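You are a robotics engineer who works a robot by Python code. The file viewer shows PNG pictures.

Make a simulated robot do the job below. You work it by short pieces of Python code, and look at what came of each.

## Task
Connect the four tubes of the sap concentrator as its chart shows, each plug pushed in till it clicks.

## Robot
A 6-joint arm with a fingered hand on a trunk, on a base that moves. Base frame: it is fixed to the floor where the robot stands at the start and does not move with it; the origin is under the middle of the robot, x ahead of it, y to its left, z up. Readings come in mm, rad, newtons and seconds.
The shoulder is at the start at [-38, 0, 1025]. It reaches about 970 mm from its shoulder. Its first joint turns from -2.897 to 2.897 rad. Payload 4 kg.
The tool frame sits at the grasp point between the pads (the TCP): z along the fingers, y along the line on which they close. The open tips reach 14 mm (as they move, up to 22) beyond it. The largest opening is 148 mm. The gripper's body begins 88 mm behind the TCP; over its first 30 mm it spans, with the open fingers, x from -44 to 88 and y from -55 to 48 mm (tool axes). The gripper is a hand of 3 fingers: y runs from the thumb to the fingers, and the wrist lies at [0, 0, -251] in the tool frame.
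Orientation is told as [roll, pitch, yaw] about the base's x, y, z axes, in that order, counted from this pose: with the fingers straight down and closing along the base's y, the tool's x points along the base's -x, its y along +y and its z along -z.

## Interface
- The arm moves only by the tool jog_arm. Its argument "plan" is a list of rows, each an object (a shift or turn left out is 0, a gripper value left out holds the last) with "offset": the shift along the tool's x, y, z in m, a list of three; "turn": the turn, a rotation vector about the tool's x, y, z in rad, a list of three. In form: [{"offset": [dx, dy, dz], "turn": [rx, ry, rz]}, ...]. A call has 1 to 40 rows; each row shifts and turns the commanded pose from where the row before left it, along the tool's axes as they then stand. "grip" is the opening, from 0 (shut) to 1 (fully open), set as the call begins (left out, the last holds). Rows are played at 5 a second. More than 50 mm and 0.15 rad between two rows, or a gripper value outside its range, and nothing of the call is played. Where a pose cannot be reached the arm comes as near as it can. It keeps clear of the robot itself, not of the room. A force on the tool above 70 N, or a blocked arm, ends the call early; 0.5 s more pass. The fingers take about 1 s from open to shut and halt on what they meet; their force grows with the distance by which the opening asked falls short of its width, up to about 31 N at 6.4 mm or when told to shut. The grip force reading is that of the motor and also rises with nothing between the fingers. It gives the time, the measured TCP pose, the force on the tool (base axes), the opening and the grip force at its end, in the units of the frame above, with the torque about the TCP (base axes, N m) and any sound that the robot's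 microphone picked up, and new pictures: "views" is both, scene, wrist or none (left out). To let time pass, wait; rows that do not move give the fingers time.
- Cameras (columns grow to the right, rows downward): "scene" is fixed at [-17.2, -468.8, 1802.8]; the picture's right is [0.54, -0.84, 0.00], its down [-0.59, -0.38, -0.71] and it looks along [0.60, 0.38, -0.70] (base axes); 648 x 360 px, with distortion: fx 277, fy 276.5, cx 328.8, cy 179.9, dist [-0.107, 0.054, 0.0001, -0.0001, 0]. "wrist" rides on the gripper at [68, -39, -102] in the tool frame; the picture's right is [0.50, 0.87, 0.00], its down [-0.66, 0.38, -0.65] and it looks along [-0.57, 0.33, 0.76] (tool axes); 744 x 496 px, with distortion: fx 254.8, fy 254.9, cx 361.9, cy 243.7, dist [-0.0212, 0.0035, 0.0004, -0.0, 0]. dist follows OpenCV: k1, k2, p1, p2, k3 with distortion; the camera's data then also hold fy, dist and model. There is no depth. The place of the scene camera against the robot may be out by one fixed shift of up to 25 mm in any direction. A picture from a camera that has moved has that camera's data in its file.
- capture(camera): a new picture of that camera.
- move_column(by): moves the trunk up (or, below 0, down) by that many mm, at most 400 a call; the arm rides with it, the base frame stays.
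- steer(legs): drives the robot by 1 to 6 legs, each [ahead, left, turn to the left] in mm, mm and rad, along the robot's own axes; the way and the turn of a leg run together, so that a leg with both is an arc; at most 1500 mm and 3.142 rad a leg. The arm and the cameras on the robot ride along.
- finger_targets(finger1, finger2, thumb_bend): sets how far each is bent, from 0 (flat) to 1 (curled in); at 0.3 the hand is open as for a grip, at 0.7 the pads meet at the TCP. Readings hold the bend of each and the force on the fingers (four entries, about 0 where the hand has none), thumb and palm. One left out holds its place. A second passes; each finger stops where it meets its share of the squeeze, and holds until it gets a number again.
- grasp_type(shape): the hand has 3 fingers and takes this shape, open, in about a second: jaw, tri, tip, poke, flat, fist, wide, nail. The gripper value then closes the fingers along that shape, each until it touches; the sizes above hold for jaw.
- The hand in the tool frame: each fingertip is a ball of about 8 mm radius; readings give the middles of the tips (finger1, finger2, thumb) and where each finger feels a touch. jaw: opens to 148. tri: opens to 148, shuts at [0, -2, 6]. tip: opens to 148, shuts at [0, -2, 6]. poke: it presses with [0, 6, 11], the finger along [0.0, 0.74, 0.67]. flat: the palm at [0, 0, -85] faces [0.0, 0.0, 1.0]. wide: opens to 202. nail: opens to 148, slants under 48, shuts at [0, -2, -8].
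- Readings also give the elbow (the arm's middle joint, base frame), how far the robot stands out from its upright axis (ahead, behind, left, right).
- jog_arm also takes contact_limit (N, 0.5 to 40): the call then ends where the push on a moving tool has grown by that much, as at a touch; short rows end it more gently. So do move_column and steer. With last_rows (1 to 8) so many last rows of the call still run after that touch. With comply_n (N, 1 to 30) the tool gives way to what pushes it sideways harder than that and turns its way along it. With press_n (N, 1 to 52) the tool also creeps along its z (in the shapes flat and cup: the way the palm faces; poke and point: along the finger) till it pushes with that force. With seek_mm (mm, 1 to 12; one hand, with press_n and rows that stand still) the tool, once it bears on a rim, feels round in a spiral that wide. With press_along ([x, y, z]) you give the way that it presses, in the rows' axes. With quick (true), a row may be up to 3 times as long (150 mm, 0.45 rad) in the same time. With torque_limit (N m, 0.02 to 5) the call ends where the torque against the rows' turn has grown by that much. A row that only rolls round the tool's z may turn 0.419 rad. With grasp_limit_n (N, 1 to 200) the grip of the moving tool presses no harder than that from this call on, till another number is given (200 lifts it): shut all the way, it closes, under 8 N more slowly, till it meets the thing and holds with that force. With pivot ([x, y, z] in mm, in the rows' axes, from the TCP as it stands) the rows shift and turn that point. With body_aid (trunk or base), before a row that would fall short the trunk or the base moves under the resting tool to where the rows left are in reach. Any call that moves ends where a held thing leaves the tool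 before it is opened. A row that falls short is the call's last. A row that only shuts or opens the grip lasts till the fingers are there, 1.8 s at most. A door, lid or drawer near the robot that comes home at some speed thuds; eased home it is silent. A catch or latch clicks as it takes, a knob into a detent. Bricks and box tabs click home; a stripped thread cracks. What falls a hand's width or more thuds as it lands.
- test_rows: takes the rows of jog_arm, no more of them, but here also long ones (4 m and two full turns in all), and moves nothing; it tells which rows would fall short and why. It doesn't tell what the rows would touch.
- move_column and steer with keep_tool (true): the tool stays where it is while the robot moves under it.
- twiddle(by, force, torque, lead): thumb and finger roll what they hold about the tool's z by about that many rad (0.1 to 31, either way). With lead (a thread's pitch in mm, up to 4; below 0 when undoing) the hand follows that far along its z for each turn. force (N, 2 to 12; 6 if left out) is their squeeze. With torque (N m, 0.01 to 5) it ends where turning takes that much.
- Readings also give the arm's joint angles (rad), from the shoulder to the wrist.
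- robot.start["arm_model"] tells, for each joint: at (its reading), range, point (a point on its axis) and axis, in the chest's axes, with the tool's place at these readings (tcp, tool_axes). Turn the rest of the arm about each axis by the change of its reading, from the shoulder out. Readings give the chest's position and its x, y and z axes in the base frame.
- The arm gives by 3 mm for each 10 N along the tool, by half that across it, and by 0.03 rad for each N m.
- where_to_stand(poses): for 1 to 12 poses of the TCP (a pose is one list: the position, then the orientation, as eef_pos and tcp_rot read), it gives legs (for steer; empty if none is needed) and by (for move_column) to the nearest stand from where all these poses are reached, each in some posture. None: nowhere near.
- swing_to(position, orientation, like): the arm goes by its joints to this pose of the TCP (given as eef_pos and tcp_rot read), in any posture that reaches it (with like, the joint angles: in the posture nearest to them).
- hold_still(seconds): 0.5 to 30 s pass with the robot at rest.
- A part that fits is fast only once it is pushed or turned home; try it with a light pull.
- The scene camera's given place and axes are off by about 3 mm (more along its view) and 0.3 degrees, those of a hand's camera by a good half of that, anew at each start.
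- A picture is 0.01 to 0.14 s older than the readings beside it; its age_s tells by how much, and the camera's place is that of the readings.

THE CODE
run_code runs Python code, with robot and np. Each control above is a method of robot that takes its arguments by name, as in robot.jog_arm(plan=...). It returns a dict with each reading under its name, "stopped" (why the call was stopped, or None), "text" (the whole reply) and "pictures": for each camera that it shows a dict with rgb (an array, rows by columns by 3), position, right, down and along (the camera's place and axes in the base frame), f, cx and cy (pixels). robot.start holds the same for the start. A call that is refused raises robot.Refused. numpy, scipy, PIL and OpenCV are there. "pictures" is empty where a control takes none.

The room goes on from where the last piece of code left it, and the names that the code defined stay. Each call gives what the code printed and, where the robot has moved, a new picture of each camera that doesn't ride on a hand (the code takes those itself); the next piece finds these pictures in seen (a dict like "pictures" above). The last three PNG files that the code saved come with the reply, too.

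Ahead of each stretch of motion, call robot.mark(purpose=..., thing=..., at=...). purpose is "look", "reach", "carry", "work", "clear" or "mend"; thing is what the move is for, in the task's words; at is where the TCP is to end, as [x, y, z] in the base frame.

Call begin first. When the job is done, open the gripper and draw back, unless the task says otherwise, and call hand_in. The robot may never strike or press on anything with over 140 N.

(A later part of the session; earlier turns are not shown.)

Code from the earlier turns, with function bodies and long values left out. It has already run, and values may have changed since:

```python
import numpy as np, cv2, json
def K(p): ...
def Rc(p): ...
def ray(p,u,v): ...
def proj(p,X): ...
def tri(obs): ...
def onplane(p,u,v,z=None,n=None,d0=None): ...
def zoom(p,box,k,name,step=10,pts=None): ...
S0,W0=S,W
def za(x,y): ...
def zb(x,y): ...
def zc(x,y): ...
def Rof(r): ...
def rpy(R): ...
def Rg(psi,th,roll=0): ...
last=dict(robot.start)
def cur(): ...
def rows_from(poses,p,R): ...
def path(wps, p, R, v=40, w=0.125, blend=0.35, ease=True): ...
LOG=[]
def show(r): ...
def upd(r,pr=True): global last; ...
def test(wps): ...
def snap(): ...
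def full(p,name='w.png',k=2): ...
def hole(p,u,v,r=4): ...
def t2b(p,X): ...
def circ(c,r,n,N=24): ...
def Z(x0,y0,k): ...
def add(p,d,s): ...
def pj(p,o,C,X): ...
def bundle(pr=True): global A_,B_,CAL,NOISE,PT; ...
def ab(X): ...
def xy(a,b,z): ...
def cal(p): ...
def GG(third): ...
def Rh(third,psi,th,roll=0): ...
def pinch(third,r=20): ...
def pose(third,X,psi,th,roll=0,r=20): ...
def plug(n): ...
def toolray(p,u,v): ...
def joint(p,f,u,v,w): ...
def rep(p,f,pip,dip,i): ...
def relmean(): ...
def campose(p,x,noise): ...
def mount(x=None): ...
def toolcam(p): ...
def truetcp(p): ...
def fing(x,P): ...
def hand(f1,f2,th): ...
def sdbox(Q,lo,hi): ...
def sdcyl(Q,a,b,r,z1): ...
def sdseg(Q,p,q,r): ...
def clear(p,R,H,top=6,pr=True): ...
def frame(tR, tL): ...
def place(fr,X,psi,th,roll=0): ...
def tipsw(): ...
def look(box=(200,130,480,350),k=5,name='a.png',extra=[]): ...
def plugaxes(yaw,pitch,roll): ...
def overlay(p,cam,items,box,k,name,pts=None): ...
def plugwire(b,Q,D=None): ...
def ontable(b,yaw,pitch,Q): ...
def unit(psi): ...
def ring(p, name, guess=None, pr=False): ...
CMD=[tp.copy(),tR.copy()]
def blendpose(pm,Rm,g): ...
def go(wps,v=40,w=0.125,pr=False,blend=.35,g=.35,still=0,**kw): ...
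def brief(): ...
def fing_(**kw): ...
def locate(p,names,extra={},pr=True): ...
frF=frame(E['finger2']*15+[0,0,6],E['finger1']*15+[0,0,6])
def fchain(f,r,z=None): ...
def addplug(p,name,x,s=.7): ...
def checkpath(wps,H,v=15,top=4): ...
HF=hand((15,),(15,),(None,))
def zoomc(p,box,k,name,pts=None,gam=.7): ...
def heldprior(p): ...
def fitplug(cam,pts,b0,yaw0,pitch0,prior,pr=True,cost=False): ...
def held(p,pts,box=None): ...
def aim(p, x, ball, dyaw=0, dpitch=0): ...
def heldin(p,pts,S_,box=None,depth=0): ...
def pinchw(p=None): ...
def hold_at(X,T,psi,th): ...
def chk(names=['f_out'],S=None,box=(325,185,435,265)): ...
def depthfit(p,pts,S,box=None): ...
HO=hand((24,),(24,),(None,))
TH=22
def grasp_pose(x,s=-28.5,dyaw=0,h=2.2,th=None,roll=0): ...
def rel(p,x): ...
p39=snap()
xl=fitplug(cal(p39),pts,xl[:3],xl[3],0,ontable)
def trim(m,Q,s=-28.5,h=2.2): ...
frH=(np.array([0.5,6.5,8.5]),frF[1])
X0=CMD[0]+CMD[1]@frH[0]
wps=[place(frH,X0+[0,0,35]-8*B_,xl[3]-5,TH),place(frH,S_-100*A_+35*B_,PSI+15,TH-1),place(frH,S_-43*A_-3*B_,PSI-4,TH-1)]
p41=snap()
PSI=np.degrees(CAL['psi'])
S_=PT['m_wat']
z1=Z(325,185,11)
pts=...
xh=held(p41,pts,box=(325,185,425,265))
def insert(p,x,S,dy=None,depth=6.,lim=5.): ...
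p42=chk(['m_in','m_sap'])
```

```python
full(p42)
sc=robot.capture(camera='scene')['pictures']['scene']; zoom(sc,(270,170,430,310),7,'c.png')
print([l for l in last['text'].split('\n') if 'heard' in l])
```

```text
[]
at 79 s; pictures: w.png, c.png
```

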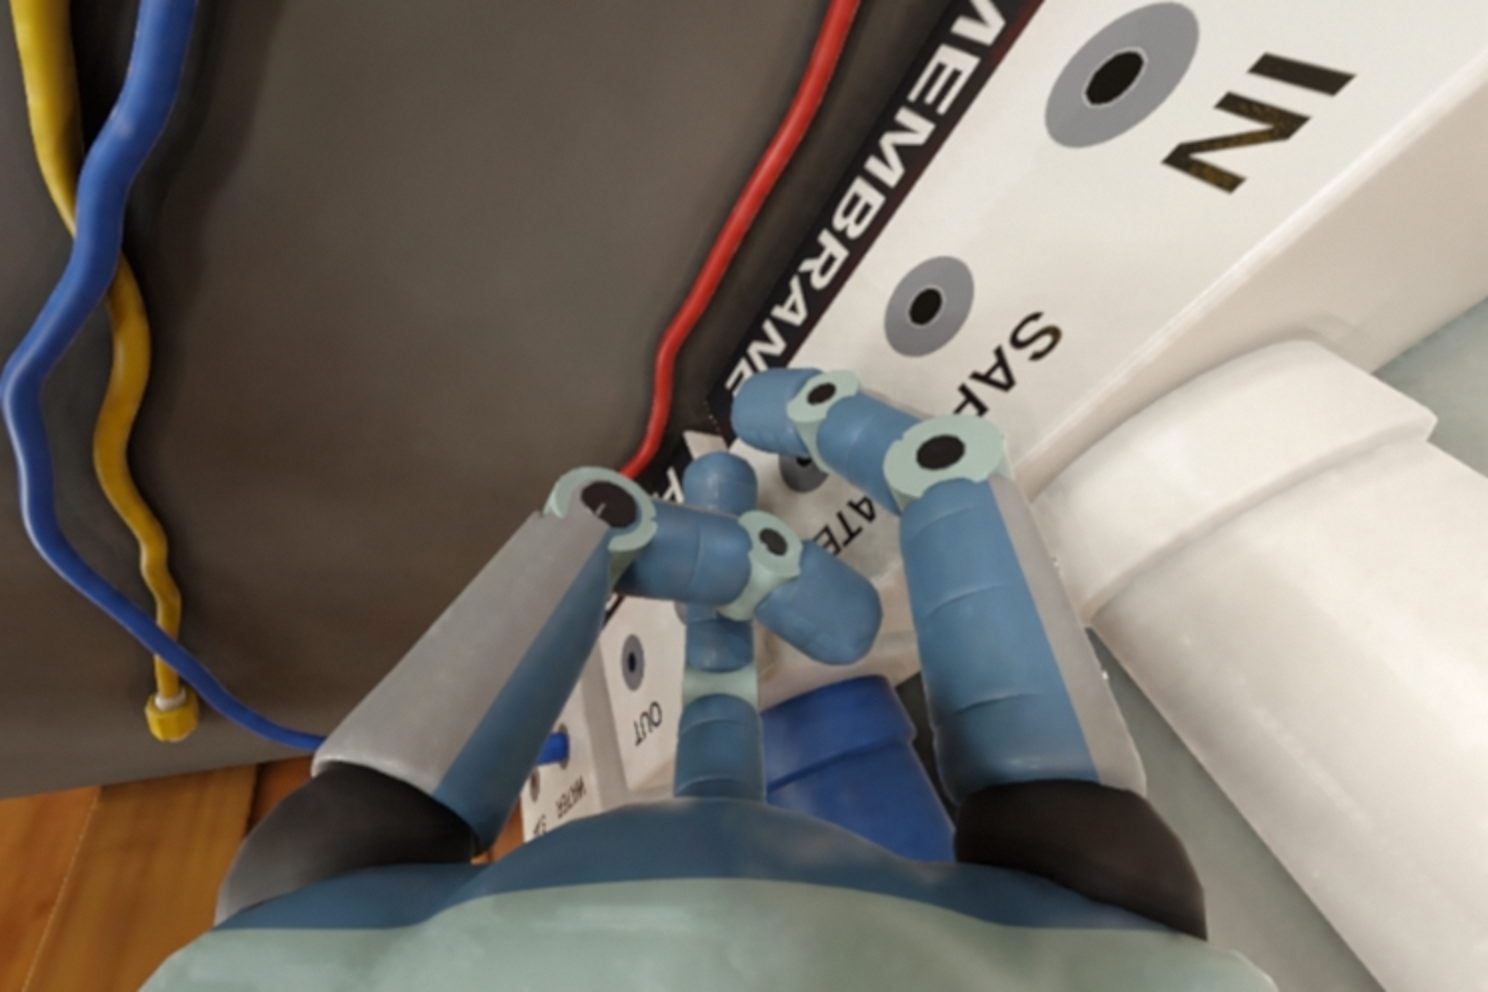

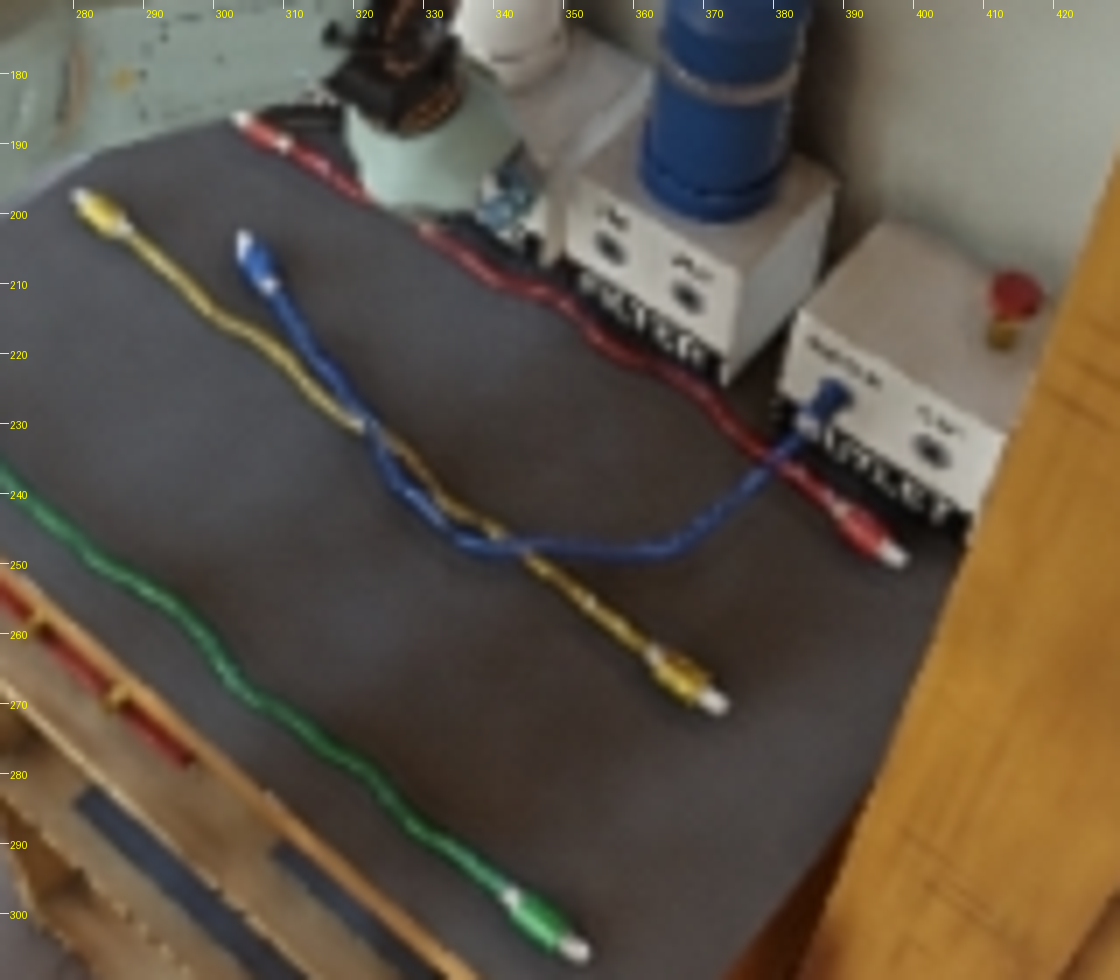

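```python
zs=Z(270,170,7)
bb=onplane(cal(S0),*zs(245,240),z=CAL['zp']);cc=onplane(cal(S0),*zs(268,285),z=CAL['zp']); d=bb-cc; ps=np.degrees(np.arctan2(d[1],d[0])); print(ab(bb),ab(cc),ps-PSI)
xl=np.r_[bb,ps,0]
robot.mark(purpose='mend',thing='blue tube, left plug',at=grasp_pose(xl)[0].tolist())
CMD[0]=(truetcp(p42)[0]+CMD[0])/2
fing_(finger1=0.61,finger2=0.61)
pg=grasp_pose(xl)
wps=[(CMD[0]-35*A_+8*B_+[0,0,5],CMD[1]),(pg[0]+[0,0,26],pg[1])]
checkpath(wps,HO)
go(wps,v=30,w=.13)
p43=snap(); full(p43); zoomc(p43,(310,140,425,235),11,'a.png')
```

```text
[568.9 139.9 869.4] [552.7 103.9 869.4] 65.77669964830532
t 80.0 F(ab) [ 0.1  0.1 -0.2] ff [0.0, 0.1, 0.0, 0.0, 0.1, 0.1] tips [[21.4, 12.8, 5.6], [-21.1, 12.3, 5.4], [0.2, 27.4, -39.7]]
   bend [0.61, 0.61, 1.0]
[(20.9, 'f1', 'memb'), (22.1, 'f2', 'memb'), (25.1, 'f2', 'filt'), (27.0, 'th', 'memb')]
err [0.9 0.3 0.1] [ 0.9 -4.2 -0.6] t 82.9 F(ab) [-0.5 -0.2  1.1] ff [0.0, 0.0, 0.0, 0.0, 0.0, 0.1] tips [[21.4, 12.8, 5.6], [-21.1, 12.3, 5.4], [-0.6, 28.6, -37.5]]
at 83 s; pictures: scene, w.png, a.png
```

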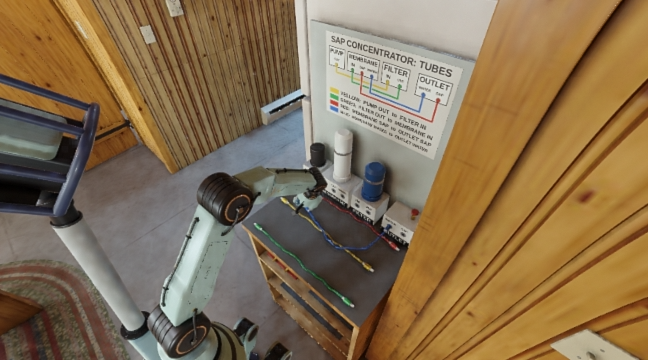

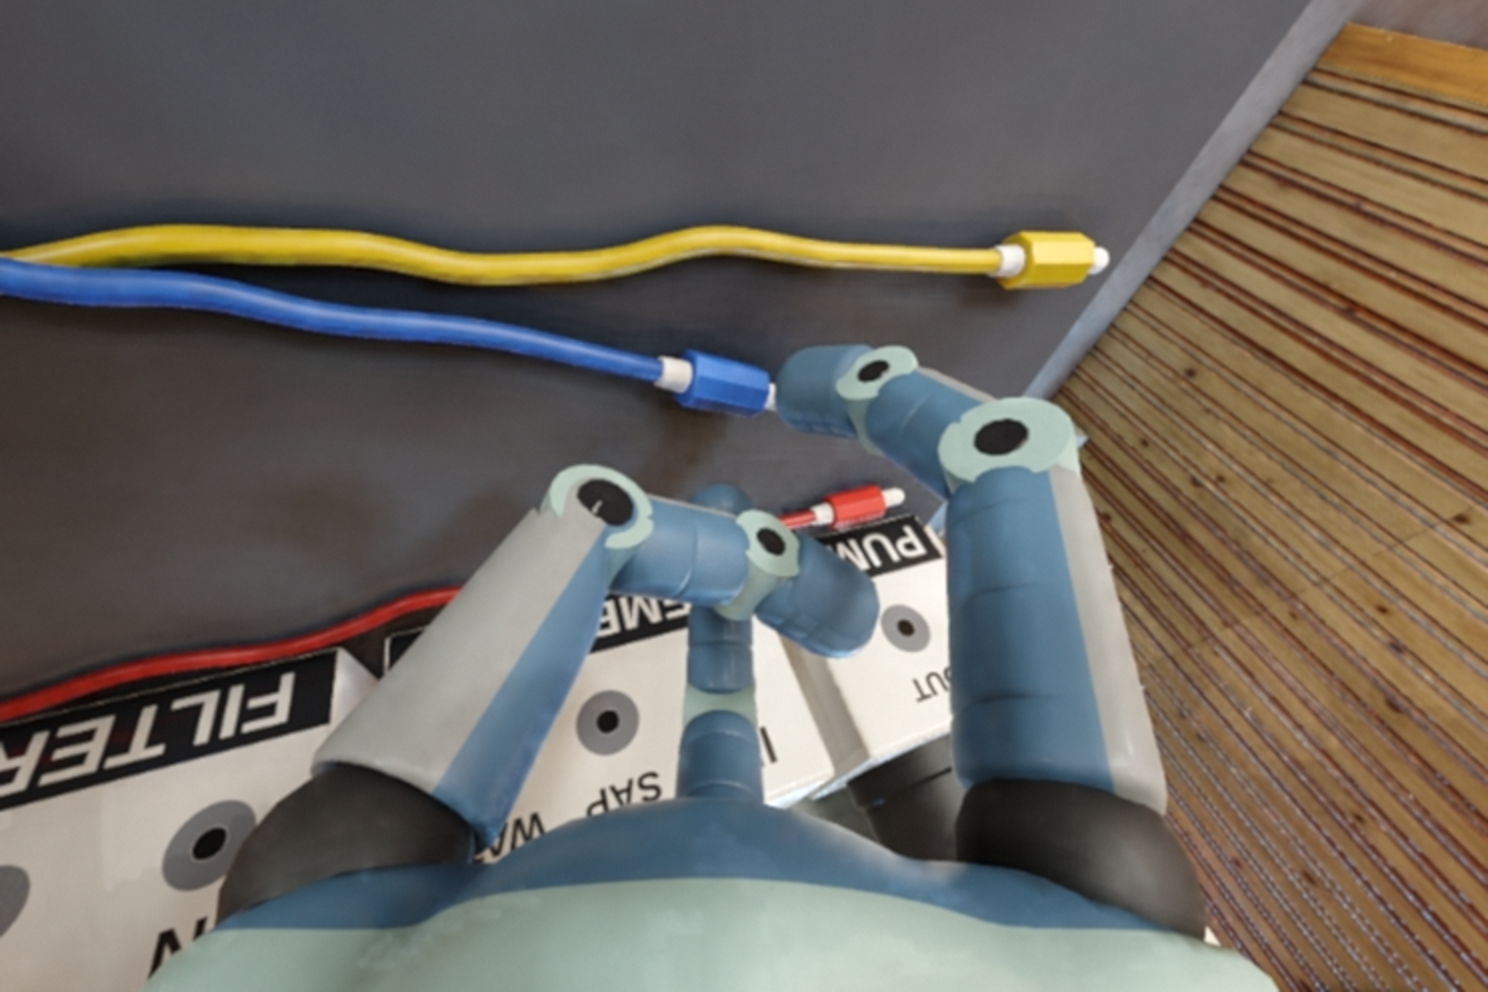

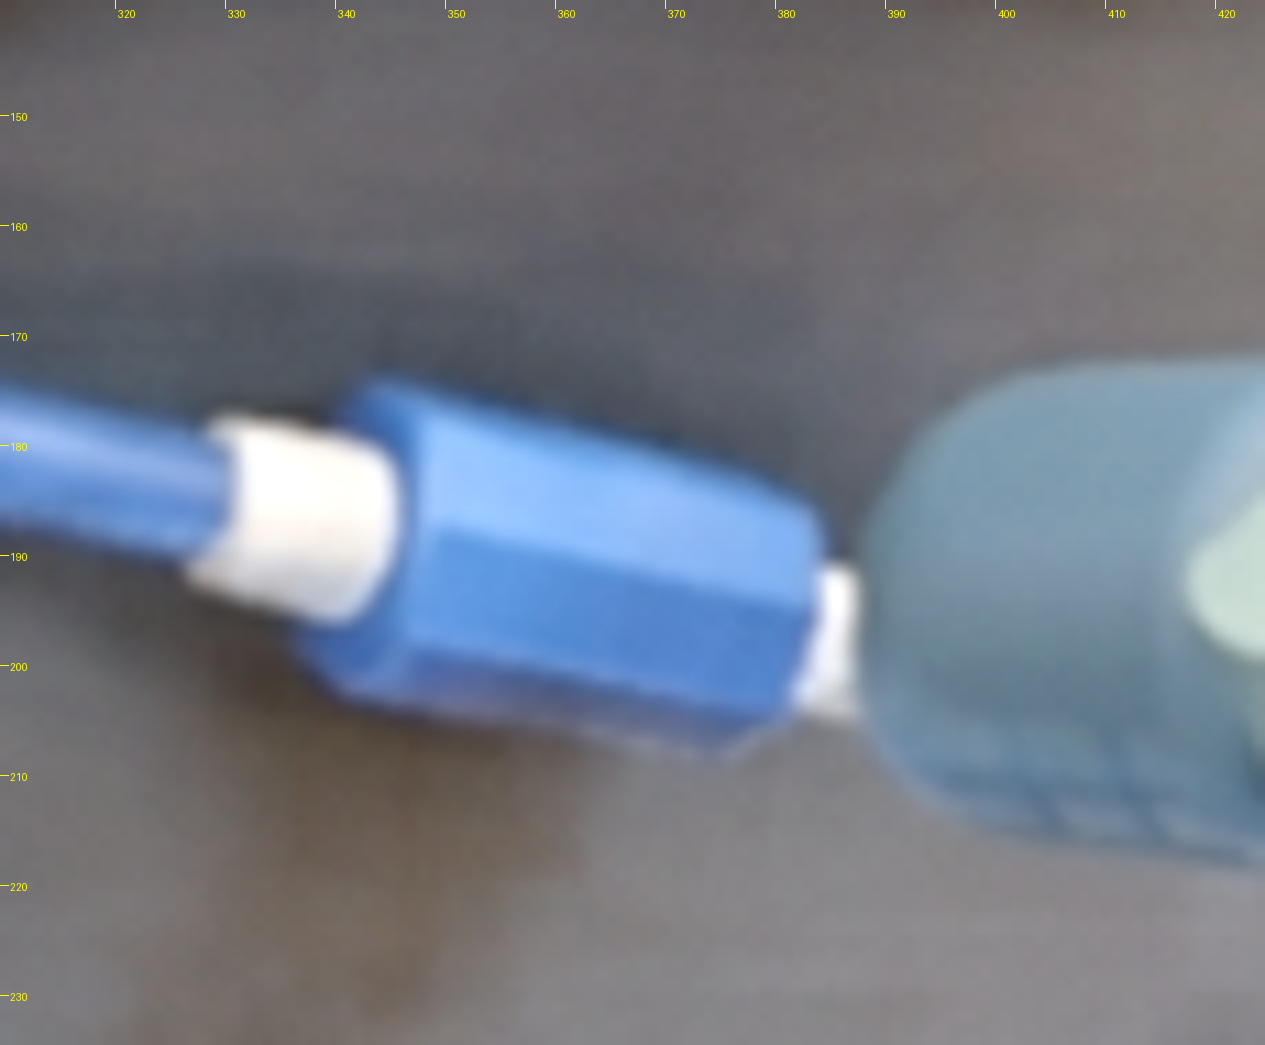

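```python
full(p43)
```

```text
at 83 s; pictures: w.png
```

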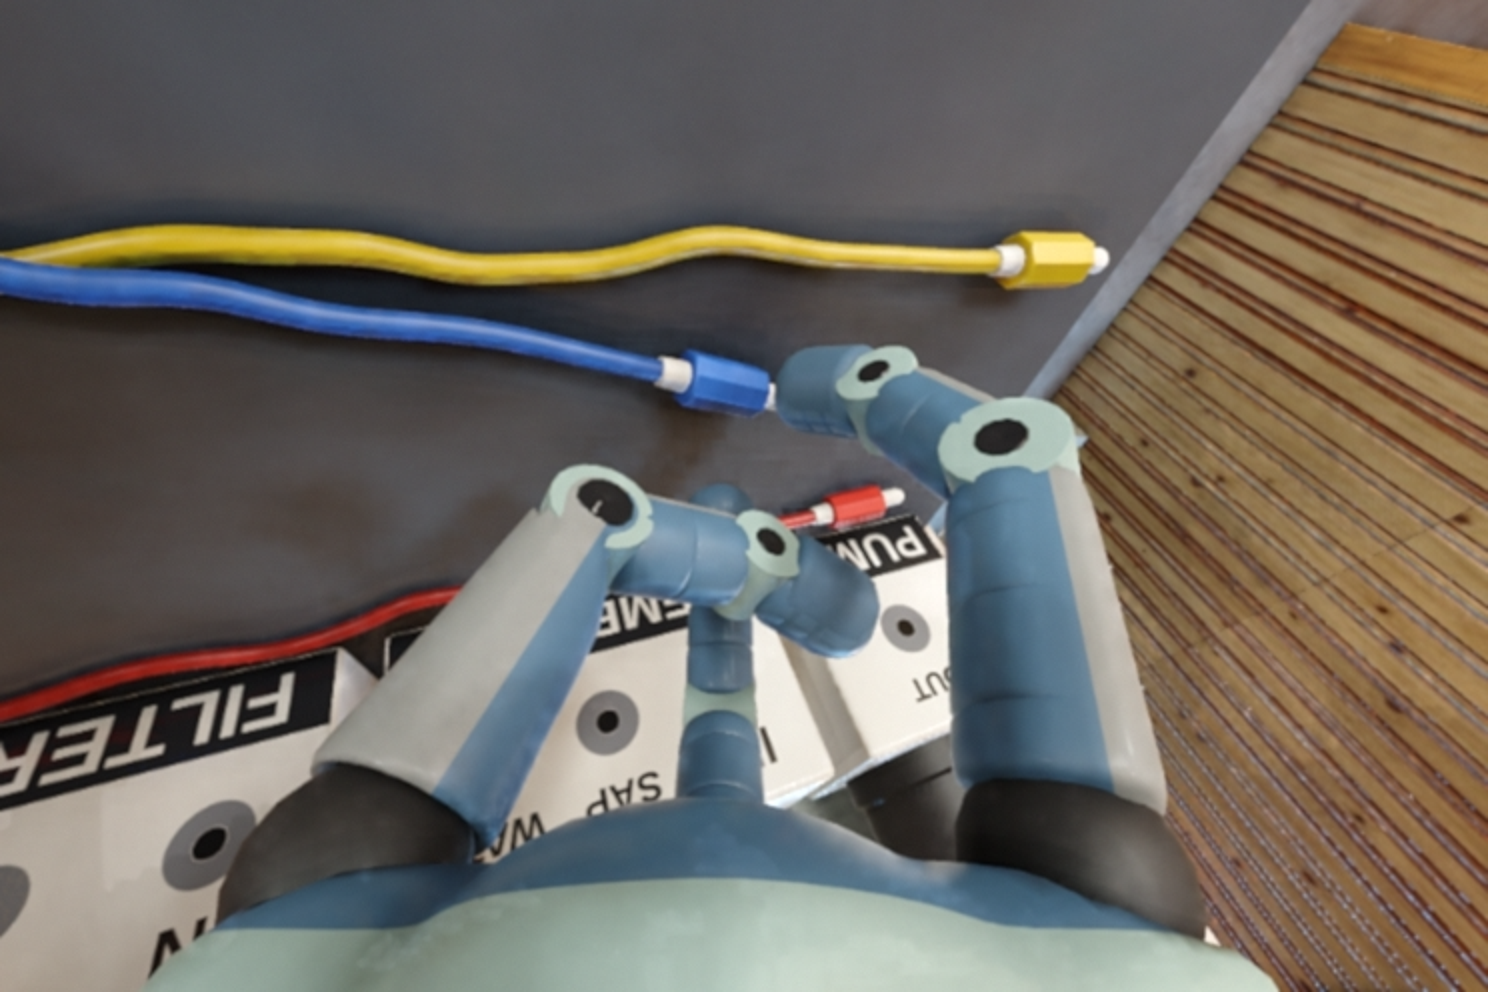

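```python
locate(p43,['m_sap','pump','f_in'])
z=Z(310,140,11)
pts=dict(body=[(450,385),(760,478),(400,708),(680,756)], col=[(300,418),(260,605)], colfront=[(400,510),(370,595)], colrear=[(243,490)], bodyfront=[(815,620)], stem=[(840,563),(835,718)])
pts={k:[z(*q) for q in v] for k,v in pts.items()}
x=fitplug(cal(p43),pts,xl[:3],xl[3],0,ontable)
print(ab(x[:3]),x[3]-PSI)
overlay(p43,cal(p43),[(x[:3],plugaxes(x[3],x[4],0))],(310,140,420,230),11,'b.png')
m,Q=rel(p43,x)
print(frF,frH)
```

```text
loc [-0.   0.4 -0.4] [1.1 0.2 0.5] res [-0.2  0.   0.3  0.2  0.1 -0.3]
fit [583.7  45.2 869.5  57.8  -0.7] res [ 0.5  0.2  0.7  0.3  0.1  0.   0.5  0.3 -0.2 -0.7  0.1 -0.2] prior [ 0.1 -1.3] sd [0.3 0.3 0.3 0.5 0.5]
[568.4 140.3 869.5] 67.27181107462604
open [[-21.8, 21.2, 30.7], [-23.4, -21.3, 30.9]]
pinch in plug frame [-27.1  -0.1  28.5] hand-cmd [0.5 1.2 0.2]
(array([0. , 7.5, 6. ]), array([[-0.,  1.,  0.],
       [ 1.,  0.,  0.],
       [ 0.,  0., -1.]])) (array([0.5, 6.5, 8.5]), array([[-0.,  1.,  0.],
       [ 1.,  0.,  0.],
       [ 0.,  0., -1.]]))
at 83 s; pictures: b.png
```

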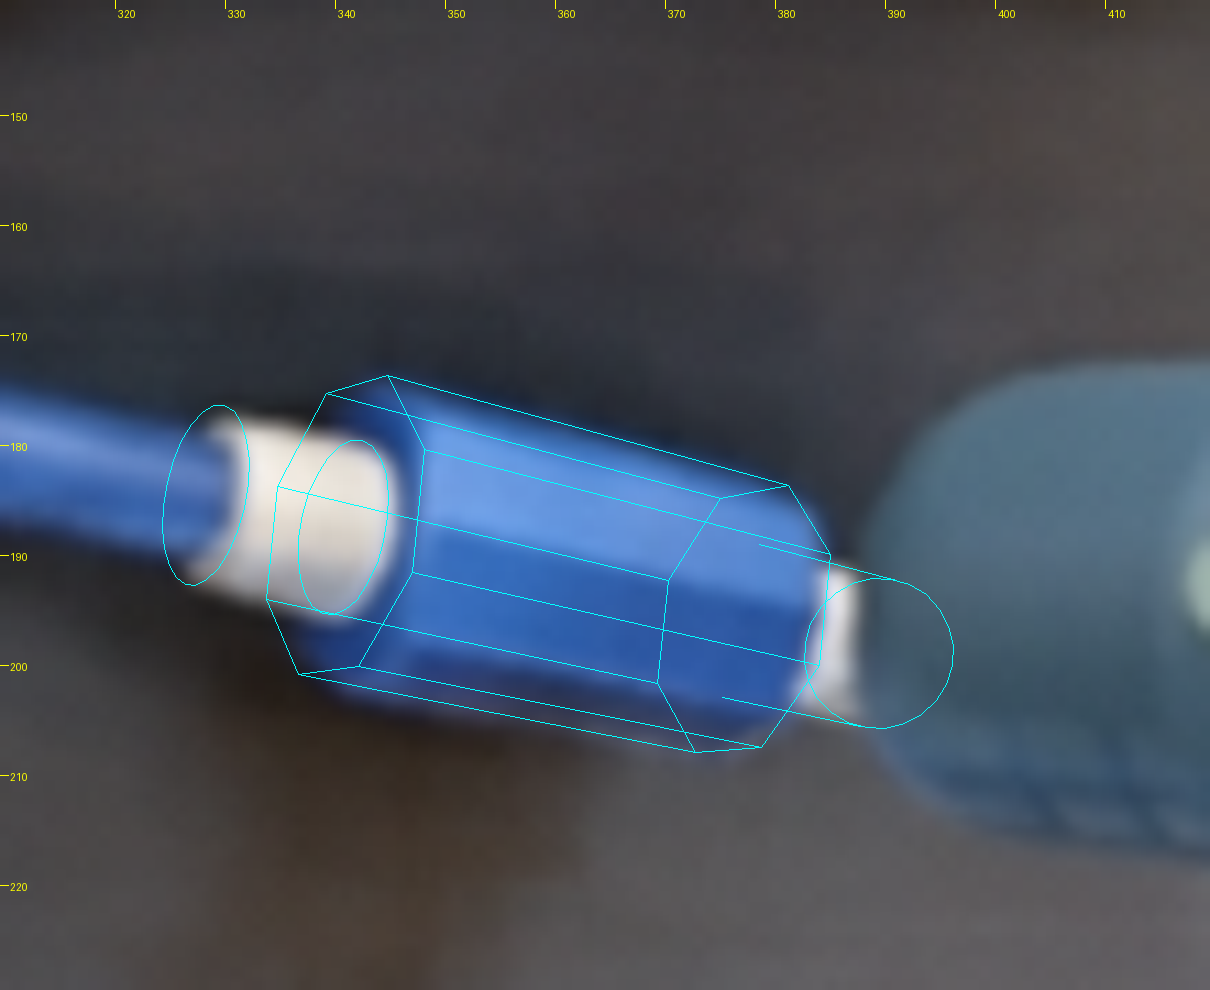

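```python
xL=x
robot.mark(purpose='mend',thing='blue plug (left end)',at=list(grasp_pose(x,h=1.0)[0]))
d=np.array([-28.5,0,1.0])-m
go([(CMD[0]+Q@d,CMD[1])],v=10,g=0,contact_limit=6)
p44=snap(); locate(p44,['m_sap','pump'])
m,Q=rel(p44,xL)
overlay(p44,cal(p44),[(xL[:3],plugaxes(xL[3],xL[4],0))],(310,170,440,280),9,'b.png')
```

```text
err [1.5 1.3 1.6] [ 0.8 -4.1 -4.4] t 84.5 F(ab) [-0.2  1.  -0.3] ff [0.1, 0.1, 0.0, 0.0, 0.0, 0.1] tips [[21.4, 12.8, 5.6], [-21.1, 12.3, 5.4], [-0.6, 28.6, -37.5]]
loc [-0.2 -0.2 -0.2] [ 0.2  0.2 -0.1] res [-0.3 -0.2  0.2  0.1]
open [[-23.3, 20.3, 3.9], [-25.2, -22.2, 4.0]]
pinch in plug frame [-28.7  -1.    1.6] hand-cmd [1.3 0.6 0.8]
at 84 s; pictures: scene, b.png
```

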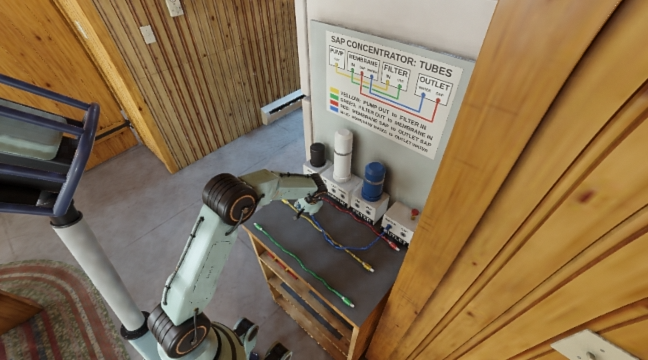

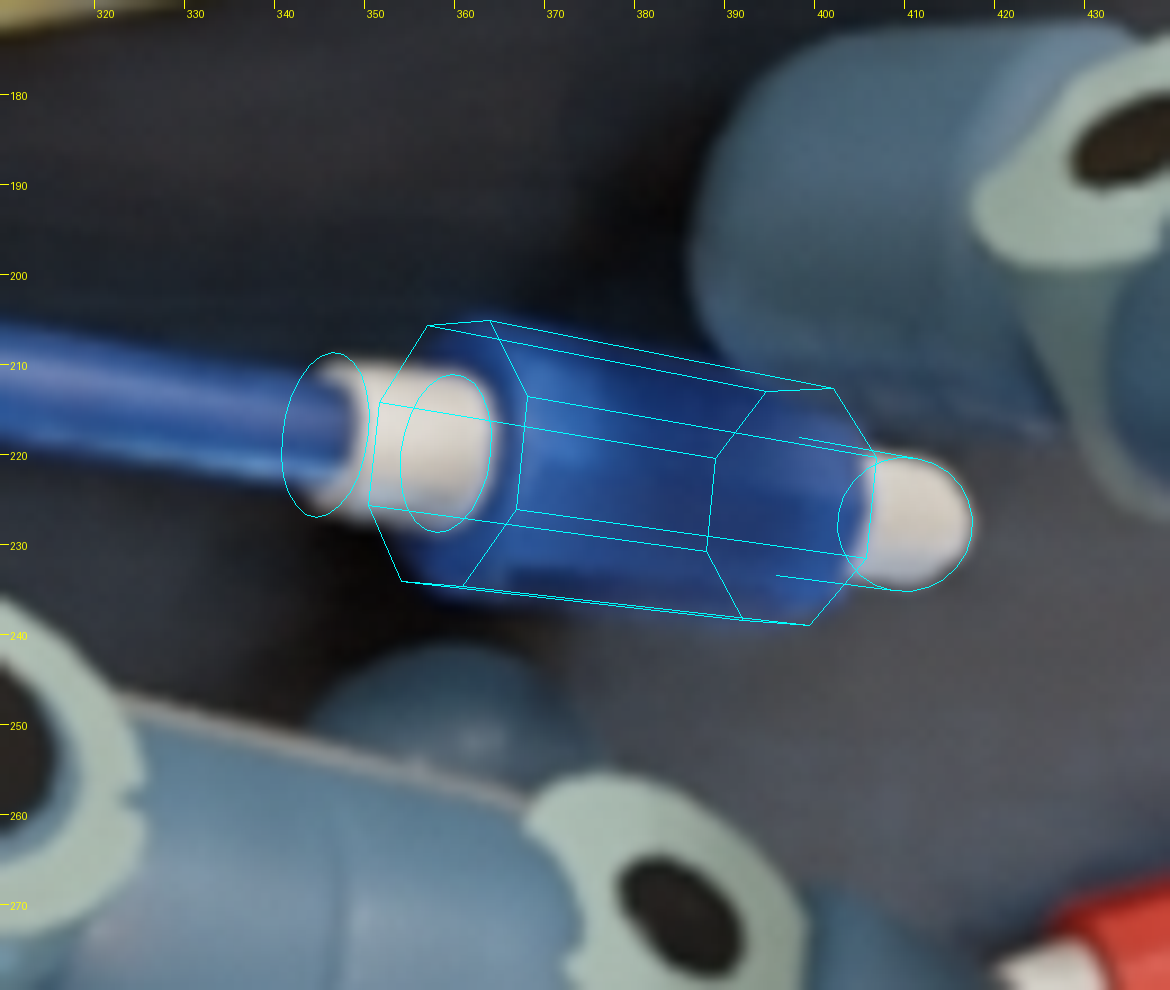

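```python
fing_(finger1=.68,finger2=.68)
p45=snap(); locate(p45,['m_sap','pump'])
m,Q=rel(p45,xL)
overlay(p45,cal(p45),[(xL[:3],plugaxes(xL[3],xL[4],0))],(310,170,440,280),9,'b.png')
print(last['text'])
```

```text
t 85.7 F(ab) [0.4 0.7 2.2] ff [11.5, 11.7, 0.0, 0.0, 0.0, 0.0] tips [[13.1, 3.6, 7.2], [-12.9, 3.5, 6.8], [-0.6, 28.6, -37.5]]
   >> touch: [[7.7, 3.8, 9.6], [-7.3, 3.5, 8.3], -]
   bend [0.66, 0.67, 1.0]
loc [0.6 0.3 0.1] [ 0.8 -0.3 -0.2] res [ 0.3 -0.6 -0.3  0.9]
open [[-30.9, 12.6, 0.6], [-32.0, -13.4, 1.0]]
pinch in plug frame [-28.2  -0.6   3.2] hand-cmd [1.1 1.3 2.4]
clock: 85.7
eef_pos: [563.2, 12.3, 875.6]
tcp_rot: [0.392, -0.005, -0.591]
wrist_force: [1.5, 0.9, 3.9]
mean force: [0.49, 0.59, 2.18]
moment: [0.07, -0.07, 0.01]
finger_gap: 38.1
grip_force: 11.3
shape: fingers
bend: [0.66, 0.67, 1.0]
finger forces: [11.5, 11.7, 0.0, 0.0, 0.0, 0.0]
fingertips: [[13.1, 3.6, 7.2], [-12.9, 3.5, 6.8], [-0.6, 28.6, -37.5]]
touch: [[7.7, 3.8, 9.6], [-7.3, 3.5, 8.3], -]
joint angles: [0.126, 0.476, 0.0, 1.593, 0.541, 0.771, -1.473]
elbow: [221.0, -24.3, 1301.0]
trunk travel left (down, up): [-175.0, 142.0]
robot x, y, heading: [1.3, 0.8, -0.0]
stands out: [610.0, 313.0, 362.0, 260.0]
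chest position: [-68.2, 0.9, 1031.3]
chest axes: [[0.9823, 0.0, -0.1873], [0.0, 1.0, -0.0001], [0.1873, 0.0001, 0.9823]]
at 86 s; pictures: scene, b.png
```

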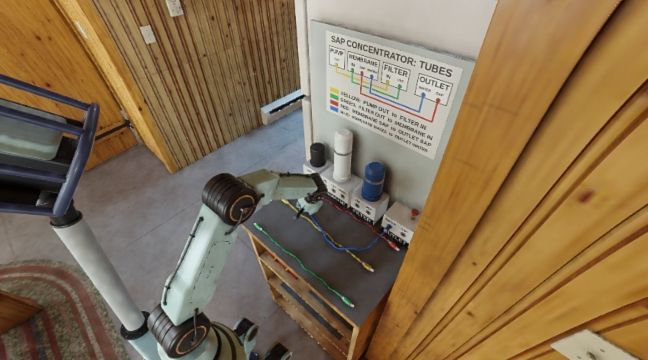

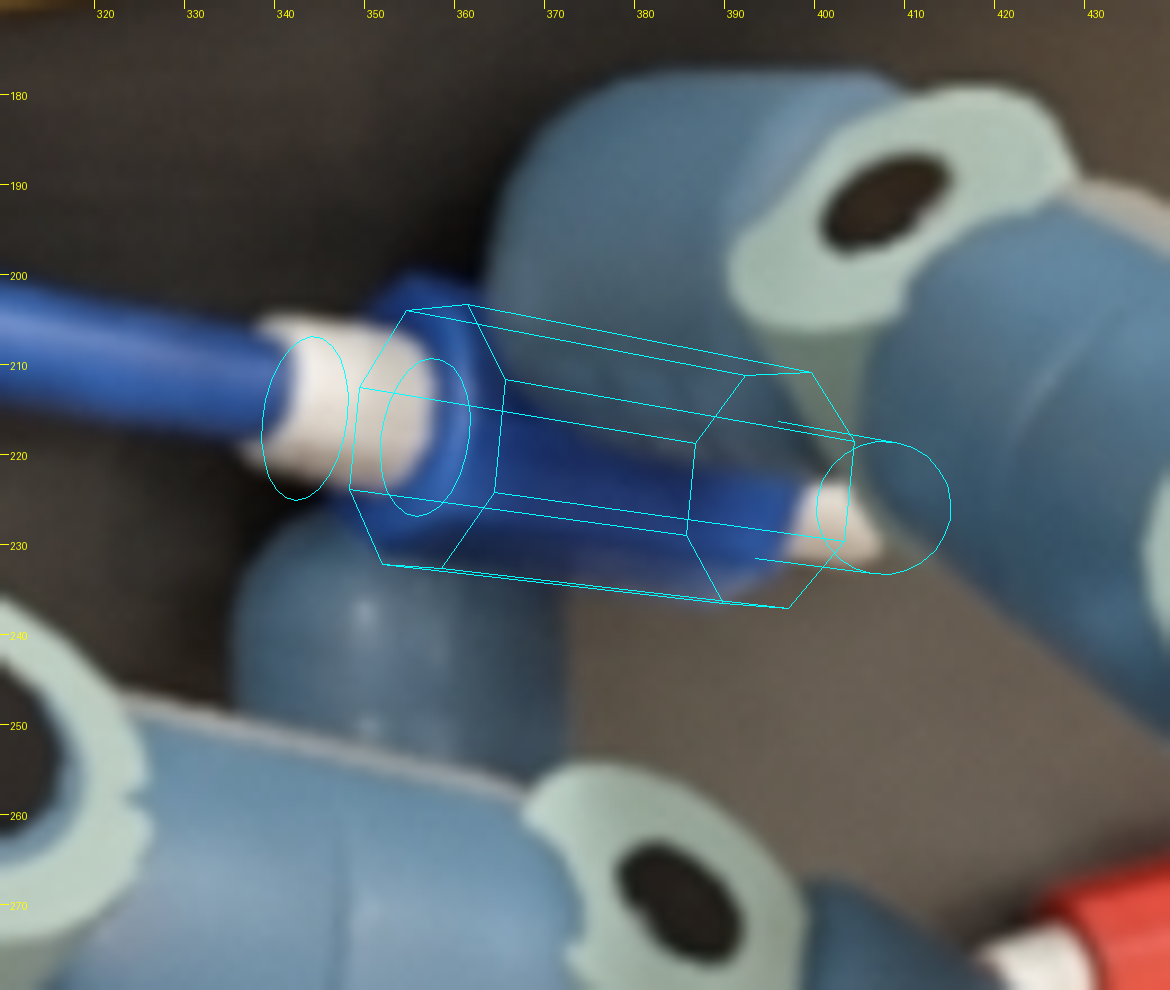

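```python
print(type(LOG),len(LOG))
for r in LOG:
    try:
        ff=r['finger forces'] if 'finger forces' in r else r['finger_forces']
    except Exception as e:
        print(type(r), r.keys() if hasattr(r,'keys') else r); break
    if ff[0]>2 and ff[1]>2:
        t=[l for l in r['text'].split('\n') if l.startswith('touch')]
        print(r['clock'],ab(np.array(r['eef_pos'])).round(0),ff[:2],r['fingertips'][:2],t,r['bend'][:2])
```

```text
<class 'list'> 56
41.2 [ 562. -262.  875.] [9.4, 11.5] [[14.5, 3.7, 6.1], [-13.2, 5.7, 7.2]] ['touch: [[7.9, 3.1, 6.1], [-8.6, 5.7, 9.1], -]'] [0.67, 0.66]
45.7 [ 618. -215.  928.] [9.9, 9.7] [[14.5, 7.5, 6.1], [-11.9, 7.3, 6.6]] ['touch: [[9.3, 6.9, 6.5], [-7.4, 8.4, 7.6], -]'] [0.66, 0.67]
46.8 [ 632. -215.  926.] [9.4, 9.3] [[14.5, 9.2, 6.1], [-11.7, 5.7, 5.6]] ['touch: [[9.7, 7.8, 7.6], [-7.2, 6.9, 7.3], -]'] [0.65, 0.67]
48.5 [ 643. -212.  924.] [8.5, 8.7] [[14.3, 10.8, 6.2], [-11.1, 4.5, 6.4]] ['touch: [[9.0, 8.9, 6.7], [-7.1, 6.2, 6.8], -]'] [0.65, 0.68]
50.1 [ 646. -216.  923.] [10.2, 7.6] [[14.4, 6.9, 5.9], [-8.5, 4.7, 5.2]] ['touch: [[10.2, 6.6, 7.1], [-3.8, 3.7, 6.7], -]'] [0.65, 0.69]
51.1 [ 646. -220.  924.] [10.8, 7.4] [[15.8, 5.4, 4.9], [-8.7, 4.8, 5.1]] ['touch: [[11.1, 5.5, 6.5], [-3.5, 4.3, 6.8], -]'] [0.65, 0.69]
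52.2 [ 650. -219.  925.] [10.4, 8.0] [[15.8, 5.4, 4.9], [-8.8, 4.6, 5.3]] ['touch: [[11.2, 5.2, 6.9], [-4.4, 4.3, 7.1], -]'] [0.66, 0.69]
53.4 [ 655. -219.  927.] [10.5, 9.0] [[15.6, 5.6, 4.8], [-8.5, 2.2, 4.0]] ['touch: [[10.1, 5.0, 6.8], [-4.4, 1.7, 6.1], -]'] [0.67, 0.7]
55.2 [ 656. -214.  927.] [11.1, 11.4] [[10.7, 11.3, 8.3], [-16.4, 10.5, 7.6]] ['touch: [[6.3, 10.6, 9.7], [-17.8, 18.0, 11.8], -]'] [0.66, 0.63]
56.5 [ 655. -217.  926.] [15.1, 8.2] [[13.9, 11.5, 9.8], [-11.5, 12.1, 6.0]] ['touch: [[12.8, 14.0, 13.0], [-25.7, 26.8, -5.0], -]'] [0.63, 0.66]
60.5 [ 631. -215.  924.] [4.2, 3.8] [[8.9, 3.8, 6.7], [-9.8, 4.6, 6.9]] ['touch: [[3.8, 4.6, 9.9], [-4.4, 4.8, 8.3], -]'] [0.69, 0.68]
62.2 [ 633. -217.  923.] [8.8, 9.7] [[9.5, 4.5, 7.4], [-10.1, 4.2, 6.2]] ['touch: [[5.3, 8.4, 9.4], [-5.9, 7.8, 9.3], -]'] [0.68, 0.68]
63.7 [ 639. -217.  925.] [11.8, 11.5] [[9.7, 4.4, 5.8], [-10.1, 4.2, 6.2]] ['touch: [[6.5, 8.4, 8.5], [-5.6, 7.9, 9.5], -]'] [0.68, 0.68]
65.1 [ 631. -215.  923.] [5.5, 5.5] [[11.1, 12.1, 8.4], [-10.3, 11.6, 7.8]] ['touch: [[6.2, 13.9, 10.8], [-5.5, 14.7, 10.5], -]'] [0.66, 0.66]
73.8 [584. 134. 876.] [6.5, 6.9] [[12.7, 5.9, 6.5], [-11.2, 7.0, 5.9]] ['touch: [[8.4, 5.0, 7.6], [-7.0, 6.1, 8.4], -]'] [0.67, 0.67]
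76.8 [625.  17. 926.] [5.9, 6.0] [[13.4, 4.5, 6.6], [-11.2, 7.0, 5.9]] ['touch: [[8.0, 5.2, 8.2], [-7.6, 5.1, 7.5], -]'] [0.67, 0.67]
85.7 [554. 104. 876.] [11.5, 11.7] [[13.1, 3.6, 7.2], [-12.9, 3.5, 6.8]] ['touch: [[7.7, 3.8, 9.6], [-7.3, 3.5, 8.3], -]'] [0.66, 0.67]
at 86 s; pictures: none, as the robot has not moved
```

```python
S_=PT['m_wat']
p0,R0=CMD[0].copy(),CMD[1].copy()
w1=(p0+[0,0,32],R0)
w2=place(frH,S_-105*A_+35*B_+[0,0,2],PSI+25,TH-1)
w3=place(frH,S_-85*A_+4*B_,PSI+3,TH-1)
w4=place(frH,S_-45*A_,PSI,TH-1)
wps=[w1,w2,w3,w4]
checkpath(wps,HF)
robot.mark(purpose='carry',thing='blue plug (left end) to MEMBRANE WATER',at=list(w4[0]))
go(wps,v=18,w=.11)
p46=snap(); full(p46); zoomc(p46,(325,185,435,265),12,'a.png',pts=proj(cal(p46),[S_]))
```

```text
[(13.0, 'f1', 'table'), (13.0, 'f2', 'table'), (30.1, 'f1', 'memb'), (30.1, 'f2', 'memb')]
err [ 0.3 -0.6 -0.4] [  41.5 -385.2 -579.4] t 89.3 F(ab) [-0.2 -0.   0.3] ff [10.3, 10.2, 0.0, 0.0, 0.0, 0.0] tips [[13.1, 3.6, 7.2], [-12.3, 4.3, 6.8], [-0.6, 28.6, -37.5]]
   >> touch: [[8.1, 3.5, 10.2], [-7.1, 2.9, 8.4], -]
at 89 s; pictures: scene, w.png, a.png
```

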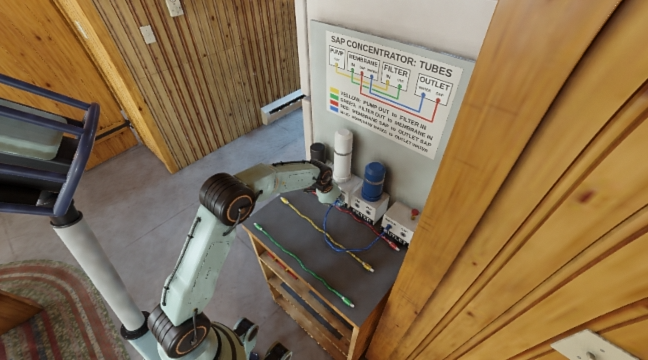

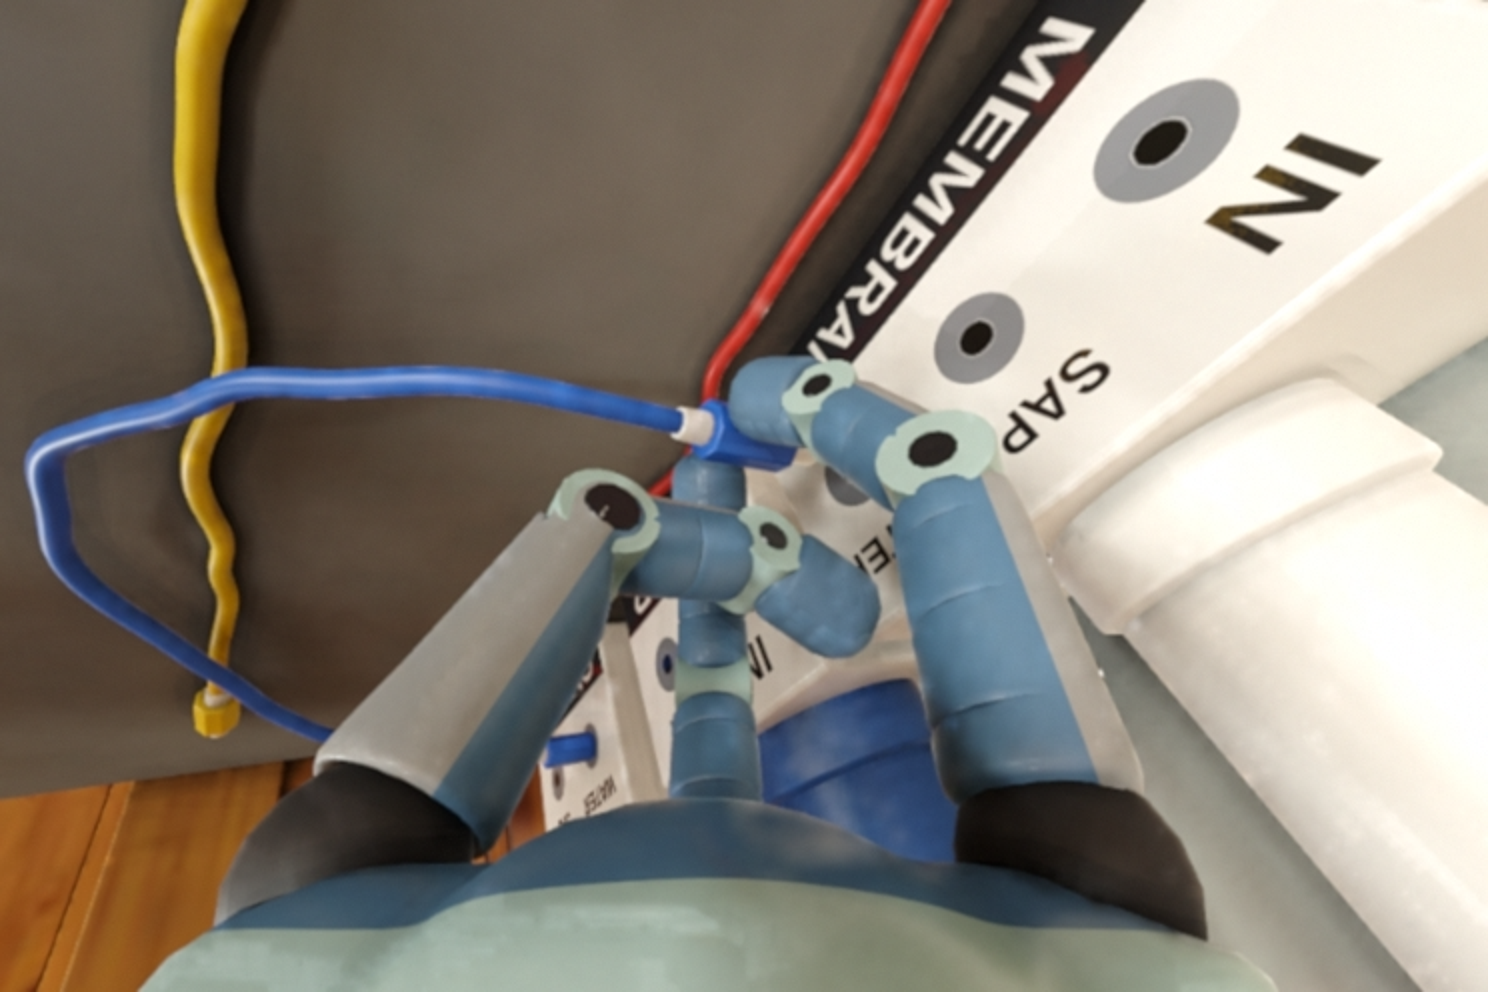

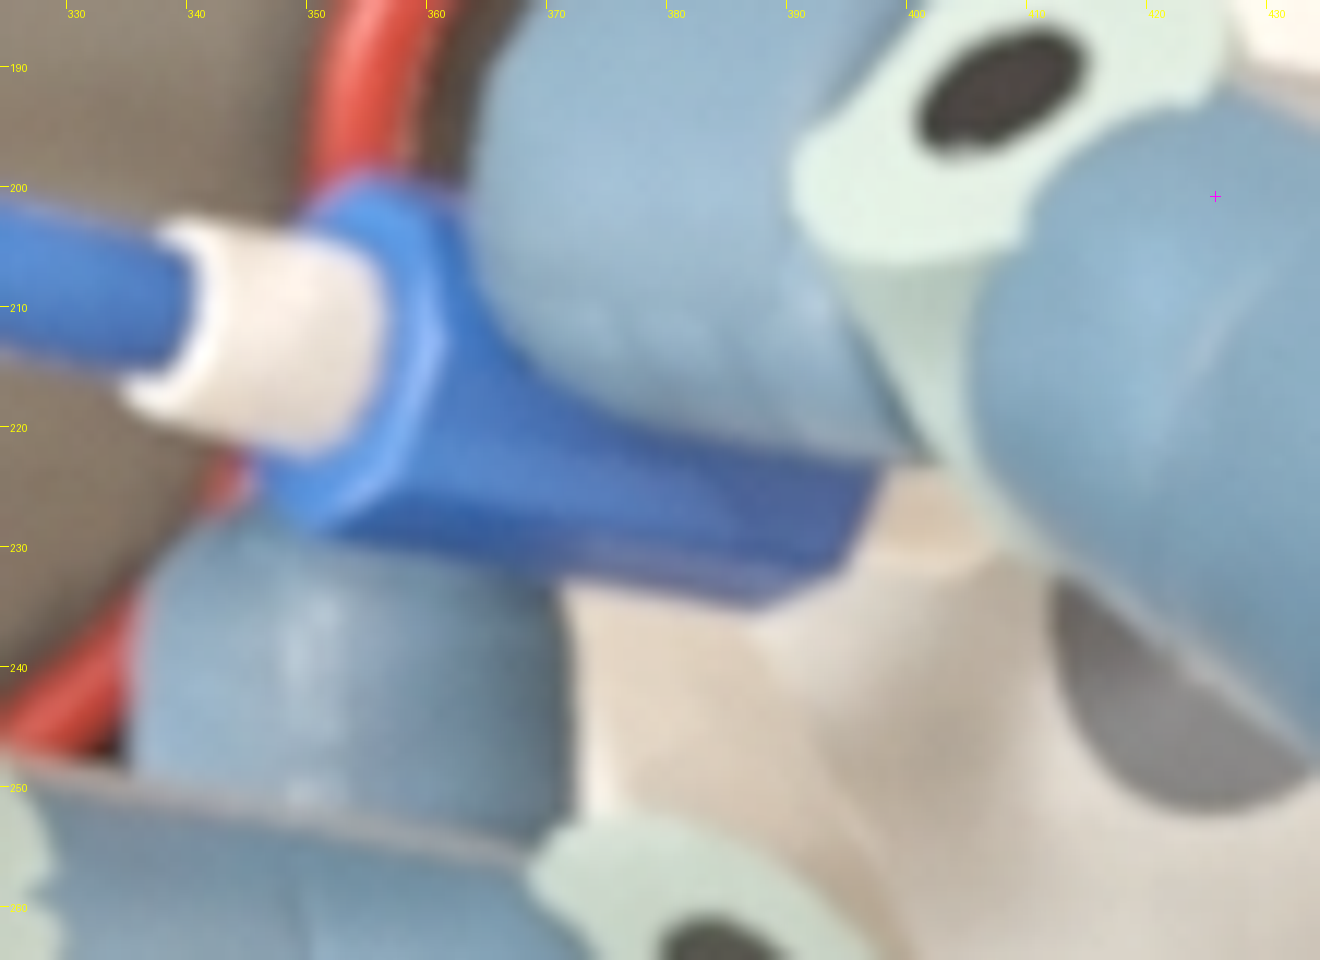

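```python
print(last['text'])
print(w4[1],cur()[1],CMD[1])
print(p46['position'],p46['right'],p46['down'],p46['along'])
```

```text
clock: 89.3
eef_pos: [617.4, -83.9, 926.0]
tcp_rot: [0.367, 0.002, -1.732]
wrist_force: [-0.2, 0.0, 0.3]
moment: [0.03, 0.01, 0.0]
finger_gap: 38.0
grip_force: 9.9
shape: fingers
bend: [0.66, 0.67, 1.0]
finger forces: [10.3, 10.2, 0.0, 0.0, 0.0, 0.0]
fingertips: [[13.1, 3.6, 7.2], [-12.3, 4.3, 6.8], [-0.6, 28.6, -37.5]]
touch: [[8.1, 3.5, 10.2], [-7.1, 2.9, 8.4], -]
joint angles: [0.131, 0.454, 0.0, 1.463, 0.024, 0.672, 0.023]
elbow: [214.2, -25.9, 1301.5]
joints allow a turn about the tool's z of: [2.967, -2.967]
trunk travel left (down, up): [-175.0, 142.0]
robot x, y, heading: [1.3, 0.8, -0.0]
stands out: [645.0, 313.0, 362.0, 260.0]
chest position: [-68.0, 0.8, 1031.3]
chest axes: [[0.9823, 0.0, -0.1875], [0.0, 1.0, 0.0], [0.1875, 0.0, 0.9823]]
[[ 0.2  0.9  0.4]
 [ 1.  -0.2 -0.1]
 [ 0.   0.4 -0.9]] [[ 0.6  0.5  0.6]
 [ 0.7 -0.6 -0.3]
 [ 0.2  0.6 -0.8]] [[ 0.4  0.8  0.5]
 [ 0.9 -0.3 -0.1]
 [ 0.   0.5 -0.9]]
[ 555.4   -5.7 1007.5] [0.9 0.4 0.3] [ 0.  -0.7  0.7] [ 0.5 -0.6 -0.6]
at 89 s; pictures: none, as the robot has not moved
```

```python
import types,builtins
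used=set()
def names(co):
    s=set()
    import dis
    for ins in dis.get_instructions(co):
        if ins.opname in('LOAD_GLOBAL',): s.add(ins.argval)
    for c in co.co_consts:
        if isinstance(c,types.CodeType): s|=names(c)
    return s
for k_,v_ in list(globals().items()):
    if isinstance(v_,types.FunctionType) and v_.__globals__ is globals(): used|=names(v_.__code__)
print(sorted(n for n in used if not hasattr(builtins,n)))
```

```text
['A_', 'B_', 'CAL', 'CAM', 'CMD', 'DIM', 'E', 'EXTRA', 'G', 'GG', 'Image', 'ImageDraw', 'K', 'LOG', 'MP', 'MR', 'NOISE', 'OBS', 'PALM', 'PICS', 'PSI', 'PT', 'R0', 'RR', 'RW', 'Rc', 'Rh', 'Rof', 'Rot', 'S0', 'SEGS', 'SOCK', 'S_', 'Slerp', 'TH', 'Ut', '_f', 'ab', 'add', 'aim', 'blendpose', 'brief', 'cal', 'campose', 'circ', 'clear', 'cur', 'cv2', 'fchain', 'fitplug', 'frF', 'go', 'heldprior', 'joint', 'last', 'least_squares', 'locate', 'mount', 'names', 'np', 'onplane', 'overlay', 'p5', 'path', 'pinch', 'pinchw', 'pj', 'place', 'plugaxes', 'plugwire', 'proj', 'ray', 'ring', 'robot', 'rows_from', 'sdbox', 'sdcyl', 'sdseg', 'snap', 'toolcam', 'toolray', 'tri', 'truetcp', 'types', 'unit', 'upd', 'zoom', 'zoomc', 'ztop']
at 89 s; pictures: none, as the robot has not moved
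```

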